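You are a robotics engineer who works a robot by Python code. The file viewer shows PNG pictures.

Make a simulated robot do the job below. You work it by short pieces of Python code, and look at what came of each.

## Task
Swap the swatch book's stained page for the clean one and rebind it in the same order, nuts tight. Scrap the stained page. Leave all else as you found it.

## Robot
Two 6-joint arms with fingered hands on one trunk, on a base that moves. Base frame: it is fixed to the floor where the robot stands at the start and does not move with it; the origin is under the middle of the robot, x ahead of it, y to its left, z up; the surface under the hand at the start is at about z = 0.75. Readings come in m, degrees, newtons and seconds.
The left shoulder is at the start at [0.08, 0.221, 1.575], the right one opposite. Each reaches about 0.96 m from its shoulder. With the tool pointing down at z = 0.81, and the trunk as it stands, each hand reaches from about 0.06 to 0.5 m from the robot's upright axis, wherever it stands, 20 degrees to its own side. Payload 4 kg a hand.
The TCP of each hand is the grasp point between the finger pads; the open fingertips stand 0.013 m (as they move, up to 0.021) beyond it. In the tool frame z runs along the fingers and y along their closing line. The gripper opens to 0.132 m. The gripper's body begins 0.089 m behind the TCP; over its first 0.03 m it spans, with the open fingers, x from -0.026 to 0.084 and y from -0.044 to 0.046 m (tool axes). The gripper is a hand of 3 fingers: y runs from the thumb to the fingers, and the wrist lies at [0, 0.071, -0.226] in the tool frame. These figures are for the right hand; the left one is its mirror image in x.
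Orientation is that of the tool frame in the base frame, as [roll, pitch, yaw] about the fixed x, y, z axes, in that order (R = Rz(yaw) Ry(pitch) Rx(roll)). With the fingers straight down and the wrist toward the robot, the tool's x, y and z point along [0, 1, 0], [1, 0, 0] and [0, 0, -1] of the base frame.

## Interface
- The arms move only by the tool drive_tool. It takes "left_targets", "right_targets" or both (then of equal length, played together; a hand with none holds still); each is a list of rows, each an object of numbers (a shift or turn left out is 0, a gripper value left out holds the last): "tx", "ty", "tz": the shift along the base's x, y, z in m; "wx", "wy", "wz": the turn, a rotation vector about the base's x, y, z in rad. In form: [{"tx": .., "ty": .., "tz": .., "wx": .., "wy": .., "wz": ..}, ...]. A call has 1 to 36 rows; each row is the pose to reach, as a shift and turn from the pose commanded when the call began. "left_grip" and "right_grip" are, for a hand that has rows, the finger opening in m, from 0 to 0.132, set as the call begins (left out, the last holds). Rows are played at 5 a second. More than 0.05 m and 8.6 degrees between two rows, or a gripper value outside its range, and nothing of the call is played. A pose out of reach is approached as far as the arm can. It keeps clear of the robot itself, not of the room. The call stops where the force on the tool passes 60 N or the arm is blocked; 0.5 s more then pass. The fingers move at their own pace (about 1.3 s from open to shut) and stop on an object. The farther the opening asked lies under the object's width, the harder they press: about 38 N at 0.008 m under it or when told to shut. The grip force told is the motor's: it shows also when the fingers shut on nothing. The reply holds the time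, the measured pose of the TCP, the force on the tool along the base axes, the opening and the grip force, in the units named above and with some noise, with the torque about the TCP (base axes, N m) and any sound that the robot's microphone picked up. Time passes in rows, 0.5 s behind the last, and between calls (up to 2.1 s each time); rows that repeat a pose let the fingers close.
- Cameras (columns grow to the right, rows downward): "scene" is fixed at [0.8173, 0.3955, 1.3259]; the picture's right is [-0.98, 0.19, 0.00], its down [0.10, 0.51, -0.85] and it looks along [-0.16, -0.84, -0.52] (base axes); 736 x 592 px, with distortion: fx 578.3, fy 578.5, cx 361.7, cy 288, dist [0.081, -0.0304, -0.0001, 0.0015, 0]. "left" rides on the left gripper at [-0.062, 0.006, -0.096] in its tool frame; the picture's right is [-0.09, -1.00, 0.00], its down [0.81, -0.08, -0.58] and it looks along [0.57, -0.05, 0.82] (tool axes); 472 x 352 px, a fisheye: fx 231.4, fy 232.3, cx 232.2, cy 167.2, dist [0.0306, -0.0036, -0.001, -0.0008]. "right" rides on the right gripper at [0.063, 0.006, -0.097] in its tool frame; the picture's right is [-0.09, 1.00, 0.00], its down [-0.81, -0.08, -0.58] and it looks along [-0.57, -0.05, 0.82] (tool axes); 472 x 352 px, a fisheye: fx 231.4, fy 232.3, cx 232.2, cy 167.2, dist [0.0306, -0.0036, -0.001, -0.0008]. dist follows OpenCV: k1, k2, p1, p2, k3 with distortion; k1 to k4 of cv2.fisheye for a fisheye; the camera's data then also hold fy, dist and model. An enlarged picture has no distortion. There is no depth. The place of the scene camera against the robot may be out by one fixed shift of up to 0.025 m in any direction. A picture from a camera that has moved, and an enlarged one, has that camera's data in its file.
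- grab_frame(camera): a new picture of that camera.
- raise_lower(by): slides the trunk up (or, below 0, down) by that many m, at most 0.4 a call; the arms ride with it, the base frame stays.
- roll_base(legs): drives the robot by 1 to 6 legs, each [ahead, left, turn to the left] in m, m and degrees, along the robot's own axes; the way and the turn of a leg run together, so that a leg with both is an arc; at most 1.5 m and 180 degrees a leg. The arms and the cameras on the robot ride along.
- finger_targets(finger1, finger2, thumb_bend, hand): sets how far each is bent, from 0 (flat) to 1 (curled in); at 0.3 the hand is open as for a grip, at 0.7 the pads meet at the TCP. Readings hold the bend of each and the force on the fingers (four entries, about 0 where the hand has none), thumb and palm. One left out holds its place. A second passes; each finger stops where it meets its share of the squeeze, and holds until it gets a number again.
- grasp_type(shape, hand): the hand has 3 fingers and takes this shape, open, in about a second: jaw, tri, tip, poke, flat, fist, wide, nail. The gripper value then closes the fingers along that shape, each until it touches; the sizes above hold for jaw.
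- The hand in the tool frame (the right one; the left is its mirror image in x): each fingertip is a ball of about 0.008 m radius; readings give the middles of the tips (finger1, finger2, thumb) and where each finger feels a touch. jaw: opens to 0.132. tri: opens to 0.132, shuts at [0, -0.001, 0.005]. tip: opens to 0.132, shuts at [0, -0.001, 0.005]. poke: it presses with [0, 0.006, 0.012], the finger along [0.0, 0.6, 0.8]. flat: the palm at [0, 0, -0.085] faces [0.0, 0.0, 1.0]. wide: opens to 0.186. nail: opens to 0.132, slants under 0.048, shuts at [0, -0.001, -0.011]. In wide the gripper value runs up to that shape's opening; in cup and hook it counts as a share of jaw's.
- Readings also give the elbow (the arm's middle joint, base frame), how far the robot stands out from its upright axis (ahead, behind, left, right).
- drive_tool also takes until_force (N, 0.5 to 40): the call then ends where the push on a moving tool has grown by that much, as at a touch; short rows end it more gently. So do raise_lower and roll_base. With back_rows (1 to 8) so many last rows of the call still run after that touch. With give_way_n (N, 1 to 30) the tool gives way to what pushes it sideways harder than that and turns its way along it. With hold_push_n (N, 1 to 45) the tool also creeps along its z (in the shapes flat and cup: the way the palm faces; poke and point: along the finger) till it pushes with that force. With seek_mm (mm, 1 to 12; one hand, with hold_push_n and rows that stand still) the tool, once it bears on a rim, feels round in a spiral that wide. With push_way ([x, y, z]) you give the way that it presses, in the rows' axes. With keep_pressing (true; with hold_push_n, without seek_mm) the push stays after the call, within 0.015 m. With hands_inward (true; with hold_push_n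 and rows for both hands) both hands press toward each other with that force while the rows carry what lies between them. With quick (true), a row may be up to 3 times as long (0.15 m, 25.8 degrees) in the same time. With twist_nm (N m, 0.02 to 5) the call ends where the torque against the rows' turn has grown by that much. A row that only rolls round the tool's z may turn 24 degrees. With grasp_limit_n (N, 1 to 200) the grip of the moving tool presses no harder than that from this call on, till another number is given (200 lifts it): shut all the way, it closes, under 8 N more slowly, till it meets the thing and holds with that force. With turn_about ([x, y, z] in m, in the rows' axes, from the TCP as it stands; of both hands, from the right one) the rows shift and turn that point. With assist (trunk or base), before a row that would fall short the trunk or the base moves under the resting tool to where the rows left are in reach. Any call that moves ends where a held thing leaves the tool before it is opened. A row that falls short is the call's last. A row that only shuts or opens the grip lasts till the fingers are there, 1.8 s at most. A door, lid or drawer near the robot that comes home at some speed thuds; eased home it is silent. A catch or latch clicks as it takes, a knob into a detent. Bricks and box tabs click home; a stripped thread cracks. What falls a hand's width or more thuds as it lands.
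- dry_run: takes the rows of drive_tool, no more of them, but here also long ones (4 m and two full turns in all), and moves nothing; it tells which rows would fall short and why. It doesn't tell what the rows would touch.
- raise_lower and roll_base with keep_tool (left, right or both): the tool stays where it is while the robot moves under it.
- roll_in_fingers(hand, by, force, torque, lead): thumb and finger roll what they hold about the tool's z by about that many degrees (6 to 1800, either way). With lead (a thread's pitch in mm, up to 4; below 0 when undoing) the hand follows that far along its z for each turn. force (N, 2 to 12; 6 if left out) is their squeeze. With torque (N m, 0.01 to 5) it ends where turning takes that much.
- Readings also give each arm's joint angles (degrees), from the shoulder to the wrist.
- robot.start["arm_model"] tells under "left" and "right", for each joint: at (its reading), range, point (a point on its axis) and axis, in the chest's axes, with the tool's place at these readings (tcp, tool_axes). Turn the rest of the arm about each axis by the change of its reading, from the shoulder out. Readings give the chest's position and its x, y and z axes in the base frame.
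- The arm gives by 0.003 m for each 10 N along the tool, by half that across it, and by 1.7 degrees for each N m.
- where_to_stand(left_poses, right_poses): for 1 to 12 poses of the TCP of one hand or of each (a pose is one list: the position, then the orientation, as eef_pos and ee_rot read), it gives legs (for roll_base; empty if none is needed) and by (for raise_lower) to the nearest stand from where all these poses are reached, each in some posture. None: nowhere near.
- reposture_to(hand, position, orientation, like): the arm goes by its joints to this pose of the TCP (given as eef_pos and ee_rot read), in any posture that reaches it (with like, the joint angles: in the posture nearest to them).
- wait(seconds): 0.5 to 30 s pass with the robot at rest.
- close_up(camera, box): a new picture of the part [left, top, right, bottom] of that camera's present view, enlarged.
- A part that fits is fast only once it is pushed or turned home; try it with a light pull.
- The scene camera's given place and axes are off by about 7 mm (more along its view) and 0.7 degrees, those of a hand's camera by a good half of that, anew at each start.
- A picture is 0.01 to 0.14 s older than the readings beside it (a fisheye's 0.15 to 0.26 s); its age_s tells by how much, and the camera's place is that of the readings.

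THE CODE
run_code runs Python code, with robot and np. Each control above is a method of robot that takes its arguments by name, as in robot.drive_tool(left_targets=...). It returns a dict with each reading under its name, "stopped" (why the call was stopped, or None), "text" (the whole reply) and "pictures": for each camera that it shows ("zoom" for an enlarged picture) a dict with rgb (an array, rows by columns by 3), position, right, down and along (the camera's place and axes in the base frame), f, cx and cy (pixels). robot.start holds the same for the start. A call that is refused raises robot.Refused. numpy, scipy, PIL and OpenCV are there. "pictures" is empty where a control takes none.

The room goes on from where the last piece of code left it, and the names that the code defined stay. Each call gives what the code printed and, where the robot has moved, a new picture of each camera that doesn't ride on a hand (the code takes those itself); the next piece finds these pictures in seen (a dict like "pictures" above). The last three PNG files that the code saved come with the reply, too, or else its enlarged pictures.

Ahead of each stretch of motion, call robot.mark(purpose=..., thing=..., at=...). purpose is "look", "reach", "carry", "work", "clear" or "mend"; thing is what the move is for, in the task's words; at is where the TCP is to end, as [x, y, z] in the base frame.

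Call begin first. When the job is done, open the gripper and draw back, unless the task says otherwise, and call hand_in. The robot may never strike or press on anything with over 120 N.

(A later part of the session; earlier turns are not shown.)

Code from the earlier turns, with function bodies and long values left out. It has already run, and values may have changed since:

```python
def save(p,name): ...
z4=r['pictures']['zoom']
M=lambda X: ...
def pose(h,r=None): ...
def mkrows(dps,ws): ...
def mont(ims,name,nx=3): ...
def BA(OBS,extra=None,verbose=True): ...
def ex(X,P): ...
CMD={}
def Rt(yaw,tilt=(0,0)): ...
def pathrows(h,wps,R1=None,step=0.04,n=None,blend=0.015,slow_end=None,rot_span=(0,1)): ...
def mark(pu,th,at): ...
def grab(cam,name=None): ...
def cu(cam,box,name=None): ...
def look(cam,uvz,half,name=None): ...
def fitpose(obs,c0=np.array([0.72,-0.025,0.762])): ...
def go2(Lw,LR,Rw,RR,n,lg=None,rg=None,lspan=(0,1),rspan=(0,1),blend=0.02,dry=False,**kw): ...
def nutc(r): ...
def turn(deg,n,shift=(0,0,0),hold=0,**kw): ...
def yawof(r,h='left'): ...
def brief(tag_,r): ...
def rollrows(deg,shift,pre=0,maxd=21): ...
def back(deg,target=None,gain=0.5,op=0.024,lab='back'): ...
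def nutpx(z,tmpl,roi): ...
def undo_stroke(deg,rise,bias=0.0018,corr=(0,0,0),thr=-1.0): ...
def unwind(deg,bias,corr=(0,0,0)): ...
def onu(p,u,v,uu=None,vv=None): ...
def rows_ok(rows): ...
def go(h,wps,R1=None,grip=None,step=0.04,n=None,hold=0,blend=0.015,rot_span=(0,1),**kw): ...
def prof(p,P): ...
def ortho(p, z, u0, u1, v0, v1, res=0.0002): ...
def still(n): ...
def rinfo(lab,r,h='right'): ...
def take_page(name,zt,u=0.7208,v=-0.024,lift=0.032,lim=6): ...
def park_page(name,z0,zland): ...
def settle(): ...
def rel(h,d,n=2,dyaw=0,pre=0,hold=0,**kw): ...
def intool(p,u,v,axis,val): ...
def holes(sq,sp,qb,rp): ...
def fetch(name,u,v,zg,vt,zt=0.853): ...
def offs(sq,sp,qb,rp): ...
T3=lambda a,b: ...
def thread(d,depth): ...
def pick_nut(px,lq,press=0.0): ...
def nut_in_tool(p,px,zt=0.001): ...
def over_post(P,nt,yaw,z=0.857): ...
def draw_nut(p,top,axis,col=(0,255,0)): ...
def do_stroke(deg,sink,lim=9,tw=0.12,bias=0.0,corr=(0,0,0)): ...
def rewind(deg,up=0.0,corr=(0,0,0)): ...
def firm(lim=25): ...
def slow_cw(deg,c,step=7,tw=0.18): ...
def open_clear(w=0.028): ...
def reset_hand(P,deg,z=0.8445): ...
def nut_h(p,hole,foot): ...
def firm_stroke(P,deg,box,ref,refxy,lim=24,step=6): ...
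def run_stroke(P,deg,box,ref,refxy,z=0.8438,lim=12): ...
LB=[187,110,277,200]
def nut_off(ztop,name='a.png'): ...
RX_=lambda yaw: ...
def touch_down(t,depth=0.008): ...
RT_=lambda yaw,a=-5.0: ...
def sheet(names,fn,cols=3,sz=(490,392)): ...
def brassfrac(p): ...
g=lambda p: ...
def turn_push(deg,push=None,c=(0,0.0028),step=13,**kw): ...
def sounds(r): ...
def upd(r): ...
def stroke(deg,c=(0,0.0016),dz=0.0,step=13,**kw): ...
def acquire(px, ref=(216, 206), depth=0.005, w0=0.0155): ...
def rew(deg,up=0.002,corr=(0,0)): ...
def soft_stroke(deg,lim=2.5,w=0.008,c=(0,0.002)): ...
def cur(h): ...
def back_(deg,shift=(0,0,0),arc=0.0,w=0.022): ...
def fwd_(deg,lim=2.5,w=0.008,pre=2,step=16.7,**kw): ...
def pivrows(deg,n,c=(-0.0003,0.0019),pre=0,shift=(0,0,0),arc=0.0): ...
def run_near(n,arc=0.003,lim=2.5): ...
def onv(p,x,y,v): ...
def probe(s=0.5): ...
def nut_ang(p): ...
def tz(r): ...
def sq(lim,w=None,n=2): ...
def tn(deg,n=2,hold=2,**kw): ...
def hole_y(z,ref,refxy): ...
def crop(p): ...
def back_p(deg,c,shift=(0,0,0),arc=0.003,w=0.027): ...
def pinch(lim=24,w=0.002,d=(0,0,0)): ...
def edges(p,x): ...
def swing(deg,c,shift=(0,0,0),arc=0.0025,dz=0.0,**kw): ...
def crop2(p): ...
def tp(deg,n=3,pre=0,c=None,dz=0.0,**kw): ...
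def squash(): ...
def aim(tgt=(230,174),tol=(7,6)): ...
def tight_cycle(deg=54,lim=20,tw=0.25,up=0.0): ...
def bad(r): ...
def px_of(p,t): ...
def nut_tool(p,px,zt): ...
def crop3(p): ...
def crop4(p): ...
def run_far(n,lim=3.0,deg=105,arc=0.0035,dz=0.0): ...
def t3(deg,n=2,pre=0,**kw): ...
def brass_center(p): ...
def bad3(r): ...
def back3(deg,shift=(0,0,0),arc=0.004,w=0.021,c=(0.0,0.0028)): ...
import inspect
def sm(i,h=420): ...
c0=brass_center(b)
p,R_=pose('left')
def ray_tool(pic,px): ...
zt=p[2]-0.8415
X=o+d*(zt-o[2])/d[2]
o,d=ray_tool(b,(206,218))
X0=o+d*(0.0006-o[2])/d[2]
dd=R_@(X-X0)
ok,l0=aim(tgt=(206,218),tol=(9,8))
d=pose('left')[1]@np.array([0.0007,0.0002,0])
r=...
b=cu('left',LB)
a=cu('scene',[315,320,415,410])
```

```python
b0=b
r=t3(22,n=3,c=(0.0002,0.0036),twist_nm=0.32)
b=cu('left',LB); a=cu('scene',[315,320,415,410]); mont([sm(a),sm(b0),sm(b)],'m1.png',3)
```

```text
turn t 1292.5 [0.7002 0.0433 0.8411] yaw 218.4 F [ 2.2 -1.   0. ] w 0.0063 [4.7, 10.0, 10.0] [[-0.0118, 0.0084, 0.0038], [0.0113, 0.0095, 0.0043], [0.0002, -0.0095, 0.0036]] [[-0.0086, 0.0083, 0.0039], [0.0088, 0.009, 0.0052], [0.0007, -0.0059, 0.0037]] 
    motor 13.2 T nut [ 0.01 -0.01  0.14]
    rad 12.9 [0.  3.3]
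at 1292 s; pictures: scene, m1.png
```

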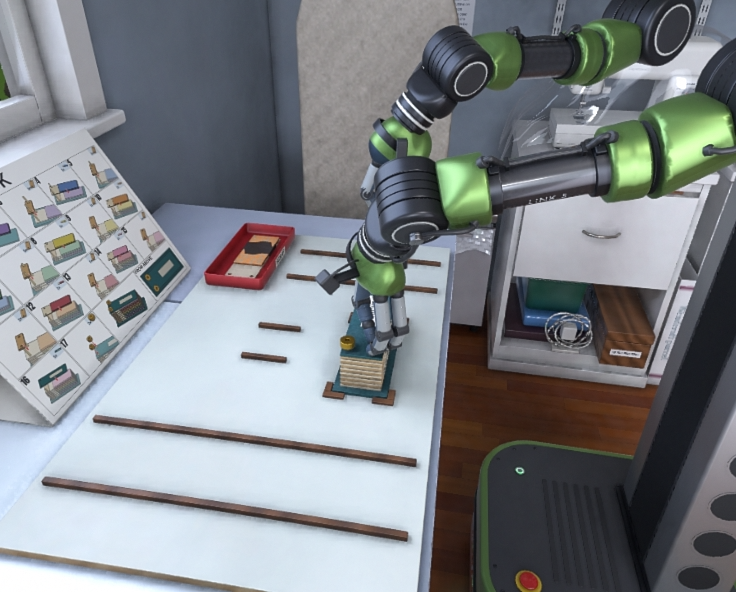

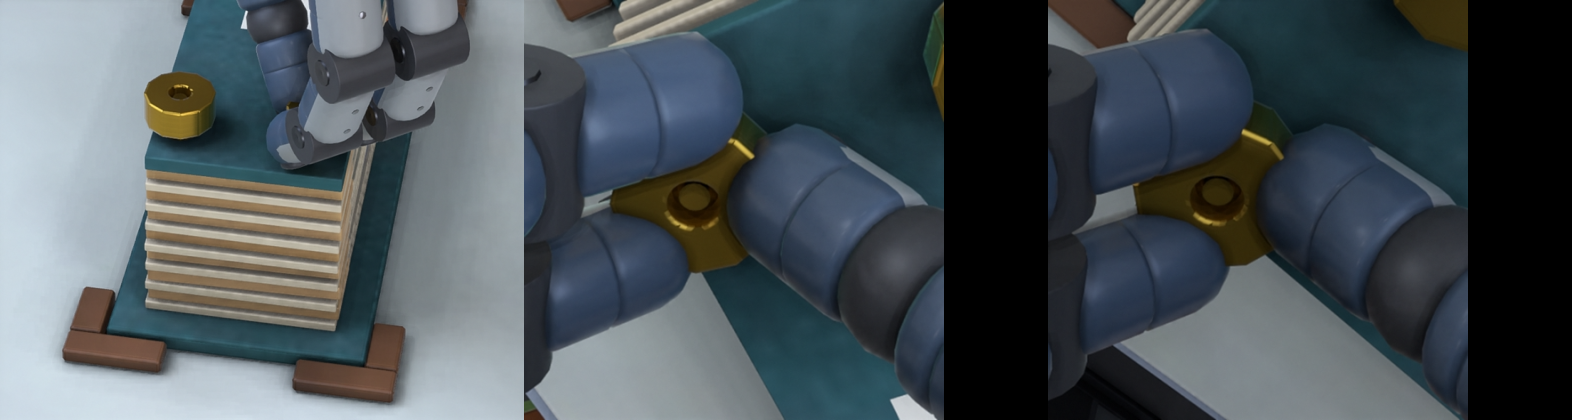

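```python
b0=b
r=sq(24,0.001,2)
if not bad3(r) or (not r['stopped'] and nutc(r)[1]>0.0121 and np.linalg.norm(r['left_wrist_force'])<6):
    b0=cu('left',LB)
    r=t3(22,n=3,c=(0.0,0.0034),twist_nm=0.2)
b=cu('left',LB); a=cu('scene',[315,320,415,410]); mont([sm(a),sm(b0),sm(b)],'m1.png',3)
```

```text
lim 24.0 t 1293.0 [0.7002 0.0432 0.8407] yaw 218.4 F [ 1.8 -1.9 -1. ] w 0.0063 [10.5, 18.1, 21.4] [[-0.0119, 0.0066, 0.0036], [0.0113, 0.0095, 0.0043], [0.0009, -0.0081, 0.0015]] [[-0.0085, 0.0079, 0.006], [0.0082, 0.0089, 0.0063], [0.0011, -0.0043, 0.0017]] 
    rad 12.3 [0.2 4.2] motor 24.2 T [0.06, 0.01, 0.1]
turn t 1294.1 [0.6997 0.0428 0.8405] yaw 196.4 F [ 2.  -1.8  0.1] w 0.0062 [12.0, 20.6, 22.9] [[-0.0119, 0.0066, 0.0036], [0.0113, 0.0095, 0.0043], [0.0009, -0.0081, 0.0015]] [[-0.0079, 0.008, 0.0069], [0.0092, 0.0092, 0.0054], [0.0014, -0.0054, 0.0023]] 
    motor 24.4 T nut [-0.    0.02  0.21]
    rad 12.3 [0.2 4.2]
at 1294 s; pictures: scene, m1.png
```

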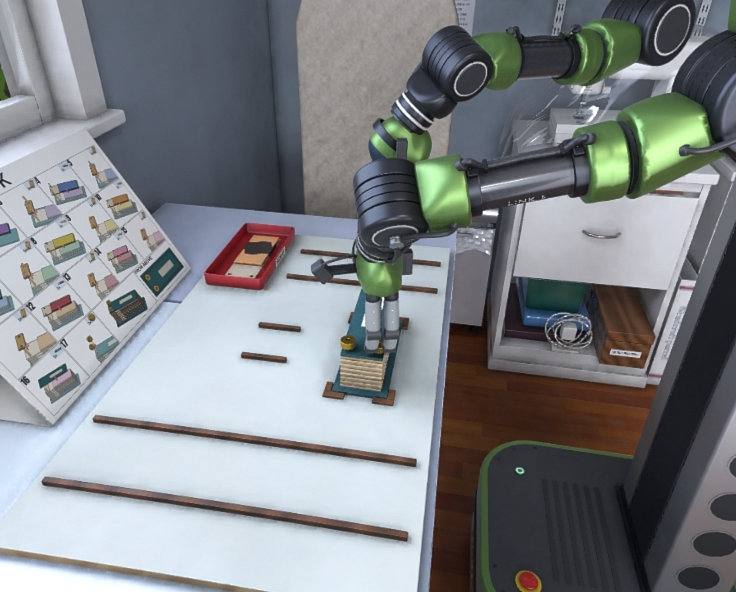

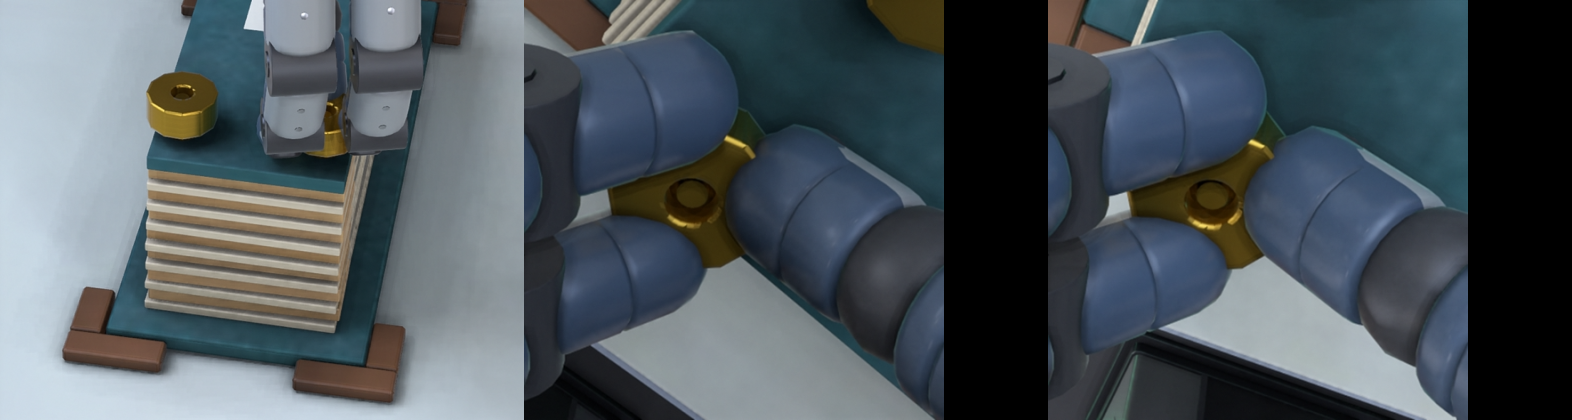

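```python
b0=b
r=t3(20,n=3,c=(0.0002,0.0042),twist_nm=0.10)
b=cu('left',LB); a=cu('scene',[315,320,415,410]); mont([sm(a),sm(b0),sm(b)],'m1.png',3)
```

```text
turn t 1295.4 [0.6981 0.0413 0.8428] yaw 176.0 F [-0.1 -4.3  0.7] w 0.002 [0.0, 0.0, 8.1] [[-0.0116, -0.0053, -0.002], [0.0118, -0.0043, -0.0026], [0.0, 0.0051, -0.0039]] [None, None, [-0.0019, 0.0055, -0.0003]] 
    motor 24.4 T nut [ 0.03  0.01 -0.01]
    rad 11.9 [ 0.2 -6.8]
at 1295 s; pictures: scene, m1.png
```

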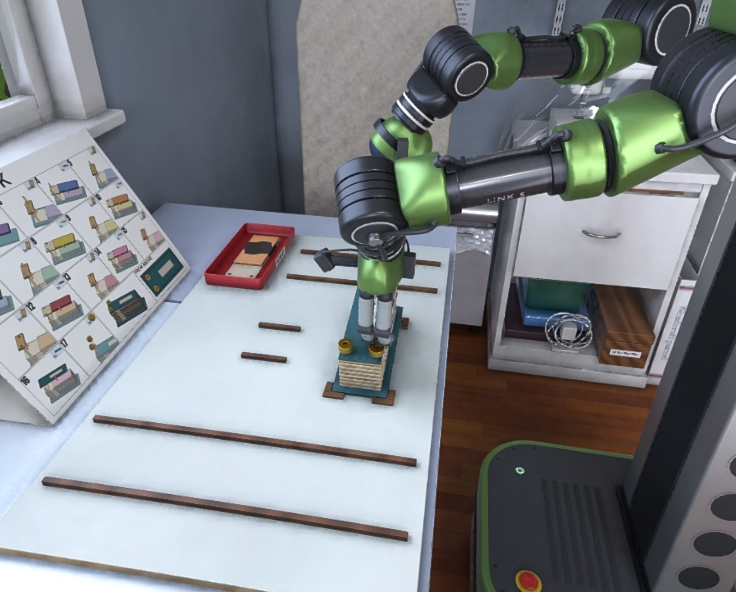

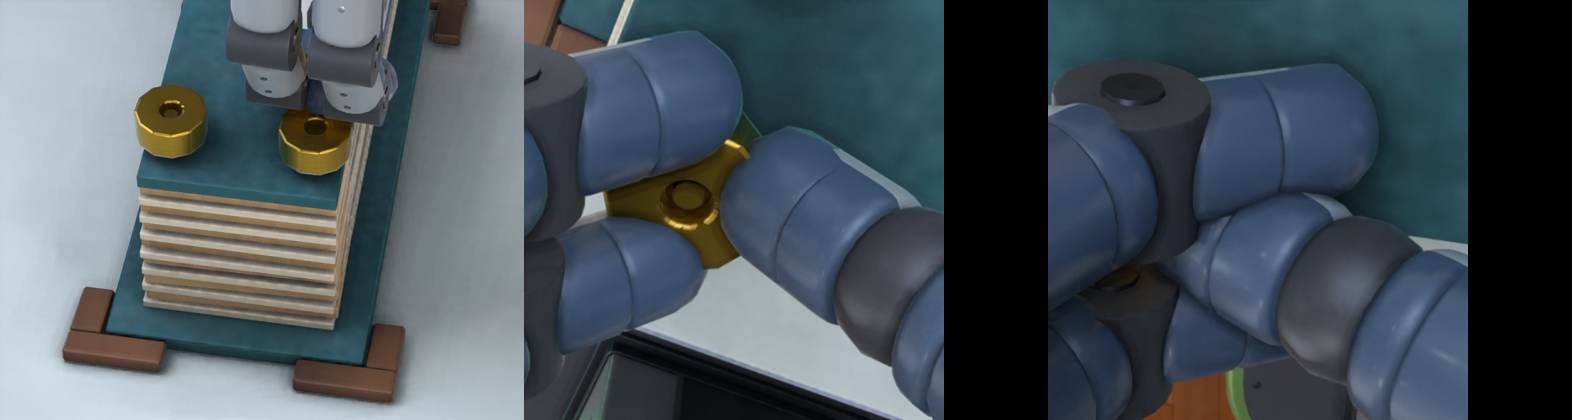

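```python
mark('mend','let the swatch book settle back',(0.698,0.030,0.845))
r=rel('left',(0,-0.012,0.002),n=5,grasp_limit_n=10); rinfo('ease',r,'left')
a=cu('scene',[315,320,415,410]); l=robot.grab_frame(camera='left')['pictures']['left']; mont([sm(z4),sm(a),sm(l)],'m1.png',3)
```

```text
ease t 1296.2 [0.6988 0.039  0.8432] yaw 175.6 F [-0.4 -5.8  3.5] w 0.0001 [0.1, 0.2, 10.4] [[-0.0121, -0.0052, 0.0], [0.0127, -0.0036, -0.0002], [0.0002, 0.0047, -0.0021]] [None, None, [0.0, 0.0037, 0.0001]] stopped in row 1 (left hand): the held thing left the tool; the commanded pose is now the measured one
at 1297 s; pictures: scene, m1.png
```

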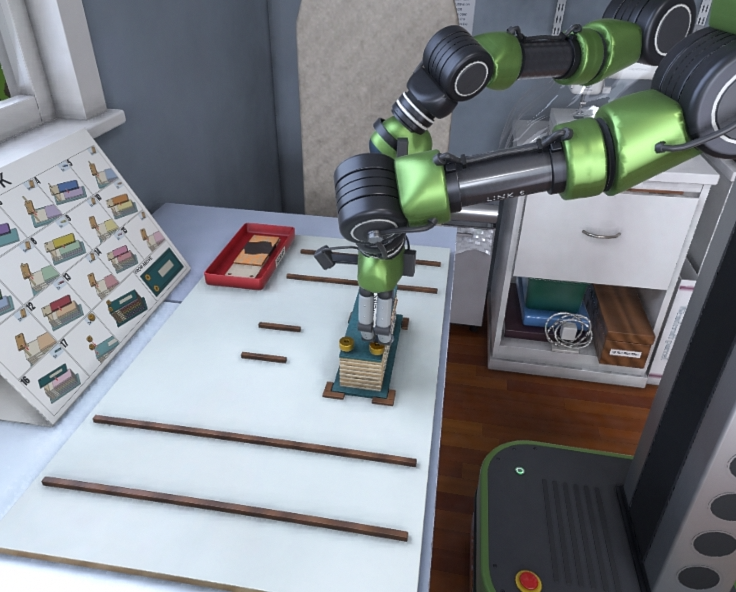

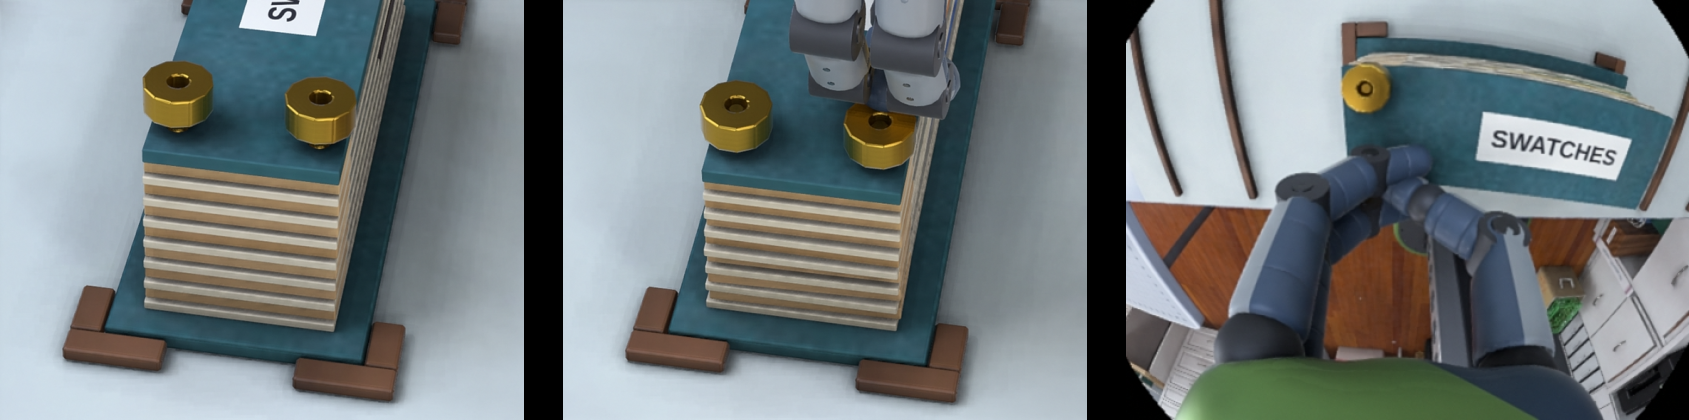

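```python
r=rel('left',(0,-0.010,0.003),n=5); rinfo('ease',r,'left')
if not r['stopped'] and np.linalg.norm(r['left_wrist_force'])<2.5:
    mark('clear','swatch book',(0.699,0.029,0.88))
    r=rel('left',(0,0,0.032),n=4); rinfo('up',r,'left')
a=cu('scene',[315,320,415,410]); l=robot.grab_frame(camera='left')['pictures']['left']; mont([sm(z4),sm(a),sm(l)],'m1.png',3)
```

```text
ease t 1298.1 [0.698  0.0318 0.8462] yaw 175.8 F [-0.8 -0.8  1. ] w 0.0001 [0.1, 0.0, 0.1] [[-0.0121, -0.0022, 0.003], [0.0121, 0.0013, 0.004], [0.0001, 0.0006, 0.0021]] None 
up t 1299.4 [0.6987 0.0313 0.8782] yaw 175.8 F [0.2 0.3 0.2] w 0.0001 [0.1, 0.0, 0.0] [[-0.0121, -0.0022, 0.003], [0.0121, 0.0013, 0.004], [0.0001, 0.0006, 0.0021]] None
at 1300 s; pictures: scene, m1.png
```

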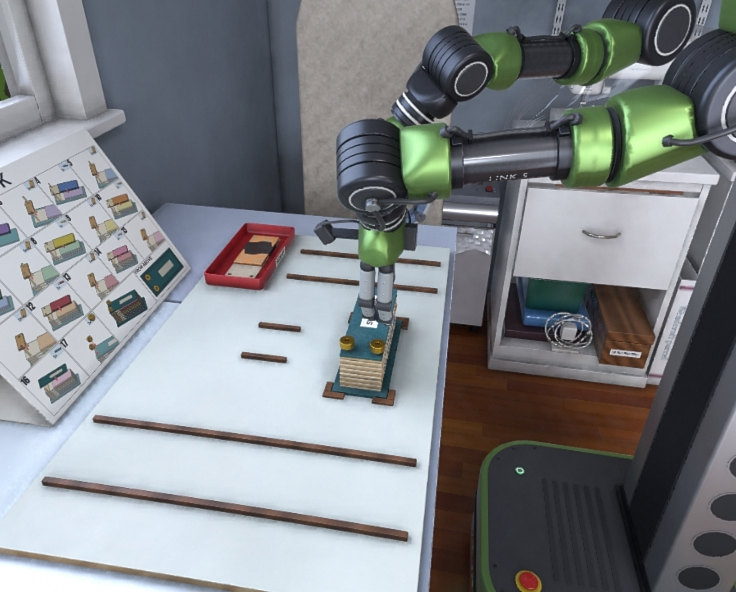

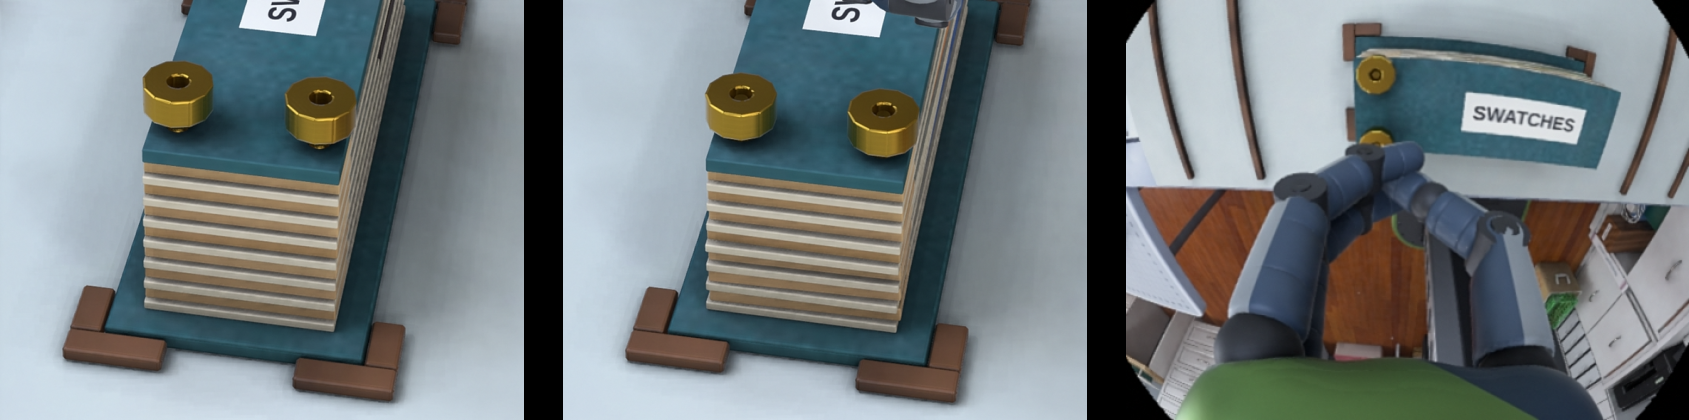

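```python
CMD.clear()
Lr,_=pathrows('left',[(0.695,0.040,0.925),(0.655,0.165,0.965)],None,n=8,blend=0.03)
Rr,_=pathrows('right',[(0.655,-0.19,0.965)],None,n=8)
print(rows_ok(Lr),rows_ok(Rr))
d=robot.dry_run(left_targets=Lr,right_targets=Rr); print(d['text'][:600])
```

```text
True True
left hand would fall short: row 8 (row 8: joint 5 at its end (1 is at the shoulder); short by 0.013 m and 0.0 degrees; no clear posture reaches the last pose from here; it does with the base 0.071 m ahead and 0.071 to the left; it does with the tool turned by [14.0, -6.0, 0.0] degrees about the base axes; with assist the robot looks for a place from which the rows are in reach)
left fingertips at the last pose, as now bent (base frame): [[0.68, -0.089, 0.961], [0.66, -0.075, 0.959], [0.67, -0.083, 0.962]]
right fingertips at the last pose, as now bent (base frame): [[0.522, -0.422, 0.959], [0.
at 1302 s; pictures: scene
```

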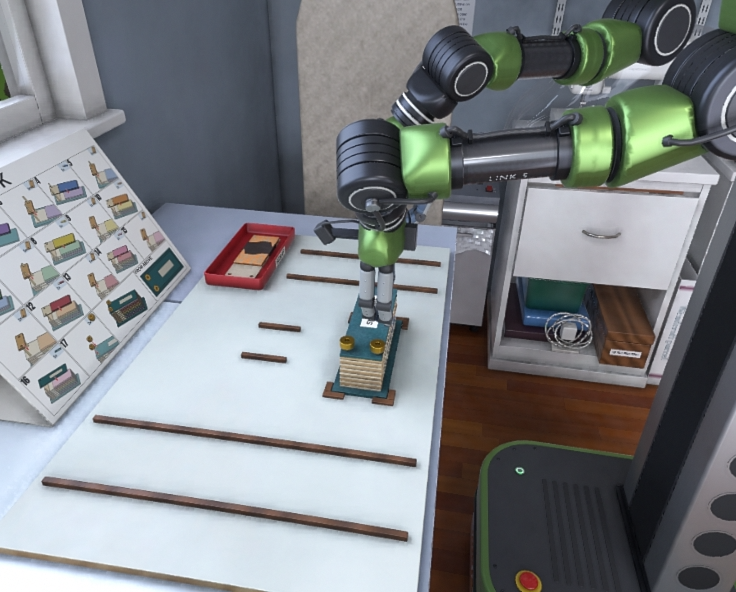

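```python
Lr,_=pathrows('left',[(0.695,0.040,0.915),(0.645,0.150,0.945)],Rt(215),n=8,blend=0.03)
Rr,_=pathrows('right',[(0.655,-0.19,0.955)],None,n=8)
print(rows_ok(Lr),rows_ok(Rr))
d=robot.dry_run(left_targets=Lr,right_targets=Rr); print(d['text'][:400])
if 'short' not in d['text'].split('\n')[0] or 'no row' in d['text'].split('\n')[0].lower():
    print('ok')
```

```text
True True
every row is in reach
left fingertips at the last pose, as now bent (base frame): [[0.667, -0.092, 0.941], [0.643, -0.094, 0.94], [0.655, -0.093, 0.942]]
right fingertips at the last pose, as now bent (base frame): [[0.522, -0.422, 0.949], [0.527, -0.398, 0.949], [0.561, -0.417, 0.951]]
ok
at 1304 s; pictures: scene
```

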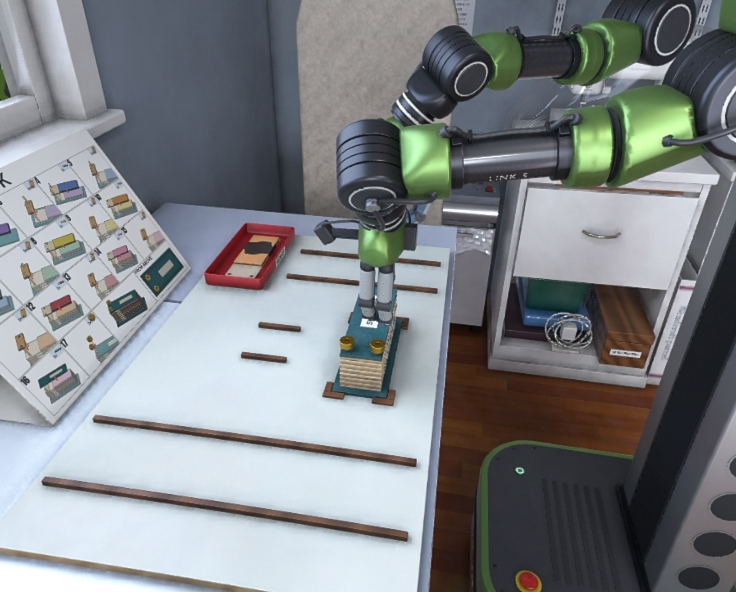

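```python
mark('clear','swatch book',(0.645,0.150,0.945))
r=upd(robot.drive_tool(left_targets=Lr,right_targets=Rr,left_grip=0.10,right_grip=0.10,grasp_limit_n=200)); rinfo('L',r,'left'); rinfo('R',r,'right')
a=cu('scene',[315,320,415,410]); t=cu('scene',[195,210,305,298]); bk=cu('scene',[300,275,440,415])
mont([sm(z4),sm(a),sm(t)],'m1.png',3)
l=robot.grab_frame(camera='left')['pictures']['left']; rr=robot.grab_frame(camera='right')['pictures']['right']
mont([sm(bk),sm(l),sm(rr)],'m2.png',3)
save(robot.start['pictures']['scene'],'s0.png')
```

```text
L t 1306.5 [0.645  0.1499 0.9443] yaw 214.9 F [0.5 0.1 0.2] w 0.0984 [0.0, 0.1, 0.0] [[-0.0115, 0.0579, 0.0054], [0.0122, 0.0578, 0.0049], [0.0002, -0.0589, 0.0046]] None 
R t 1306.5 [ 0.6546 -0.19    0.9544] yaw 280.1 F [-0.7 -0.4 -0.2] w 0.1005 [0.1, 0.0, 0.1] [[0.0115, 0.0577, 0.0062], [-0.0112, 0.0584, 0.0051], [0.0007, -0.0589, 0.0038]] None
at 1306 s; pictures: scene, m1.png, m2.png, s0.png
```

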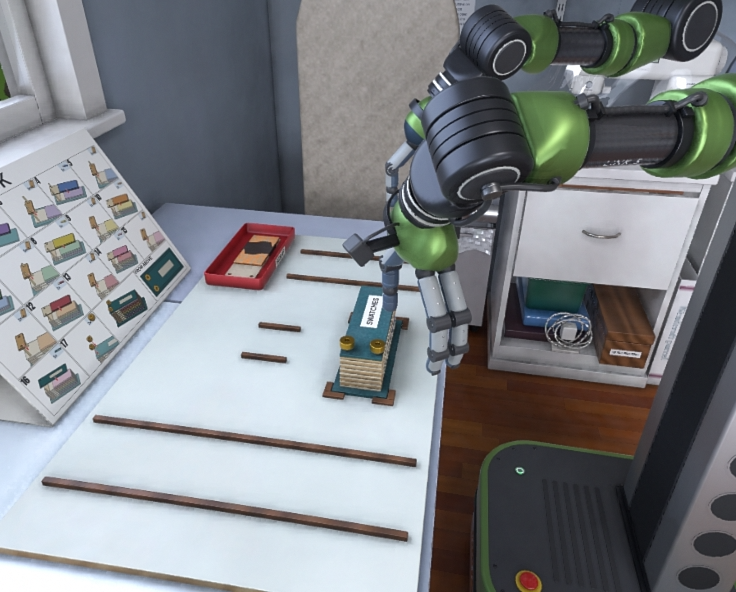

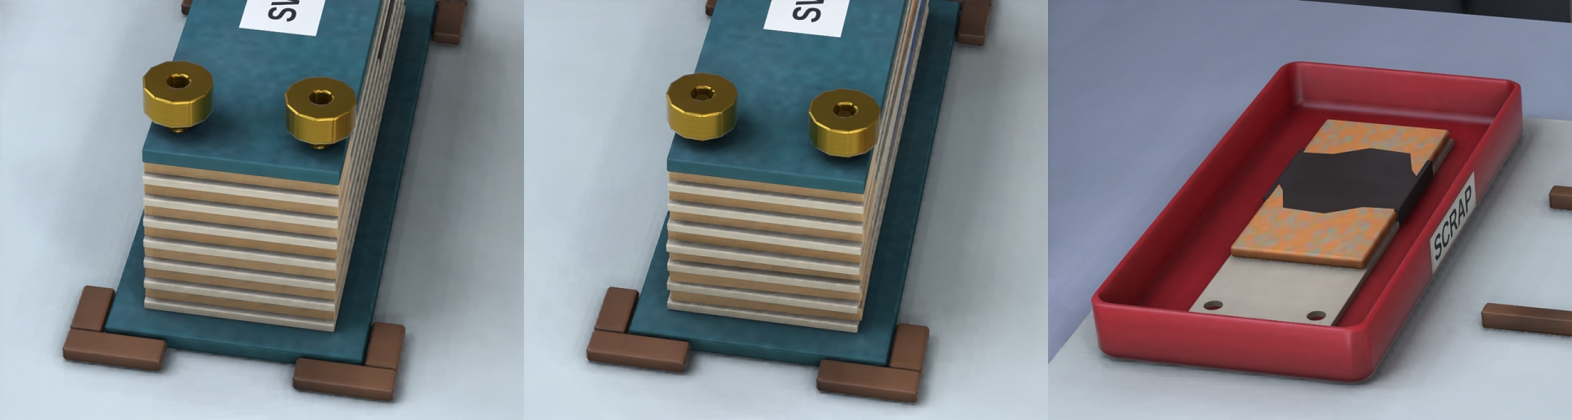

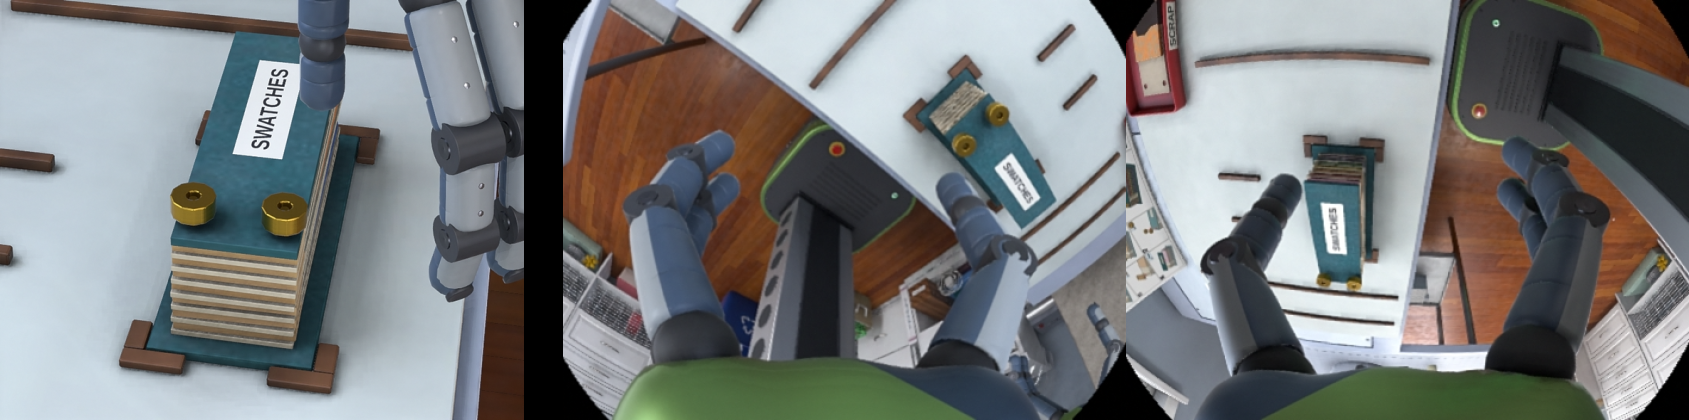

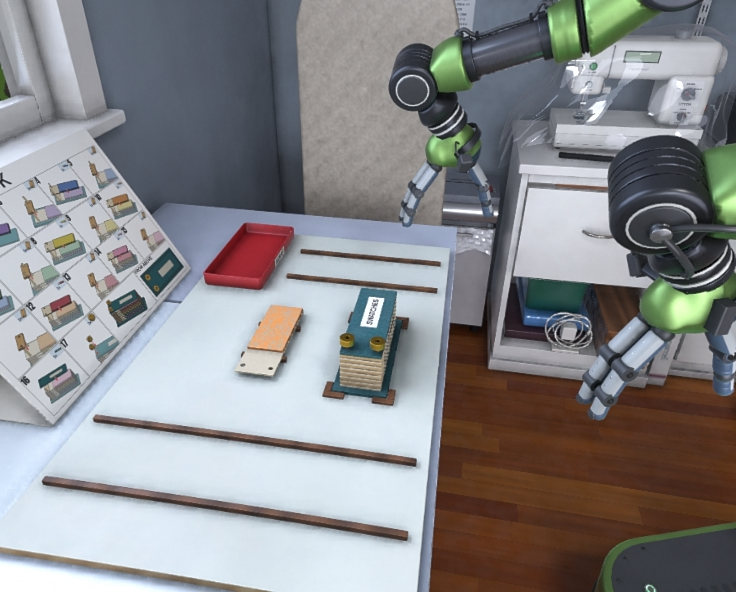

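```python
e=cu('right',[140,105,225,190]); n_=cu('left',[290,50,390,150]); n2=cu('scene',[330,325,395,370])
mont([sm(e,460),sm(n_,460),sm(n2,400)],'m1.png',3)
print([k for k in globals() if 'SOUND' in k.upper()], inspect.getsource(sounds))
```

```text
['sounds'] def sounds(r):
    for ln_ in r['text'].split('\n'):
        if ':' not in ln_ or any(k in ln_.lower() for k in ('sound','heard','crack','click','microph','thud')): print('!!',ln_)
at 1306 s; pictures: m1.png
```

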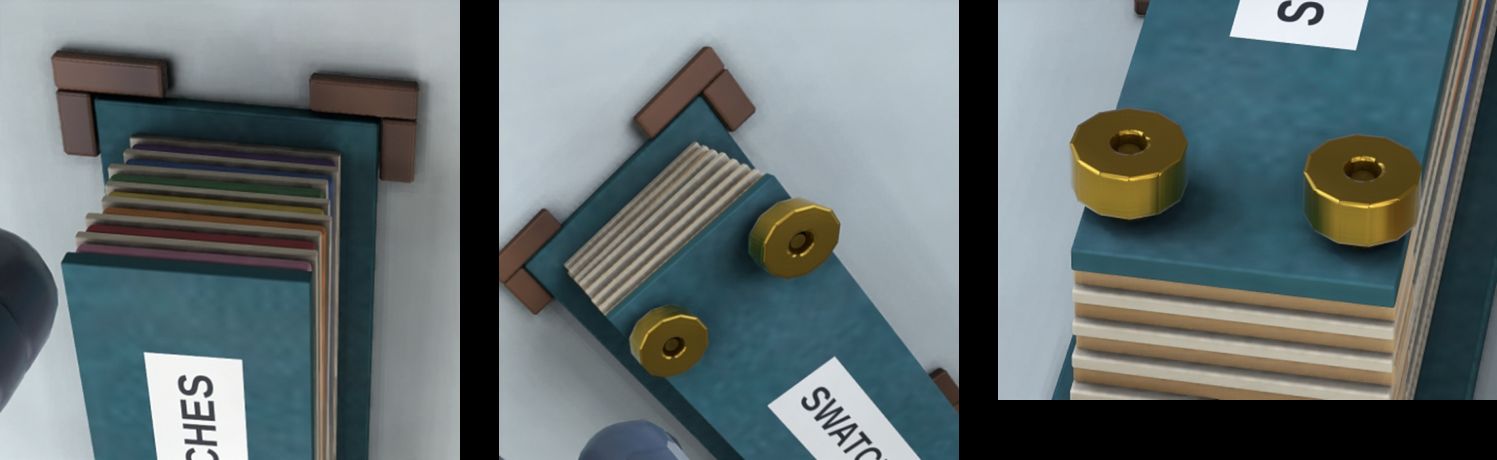

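Request:
hand_in()

```text
Handed in.
```

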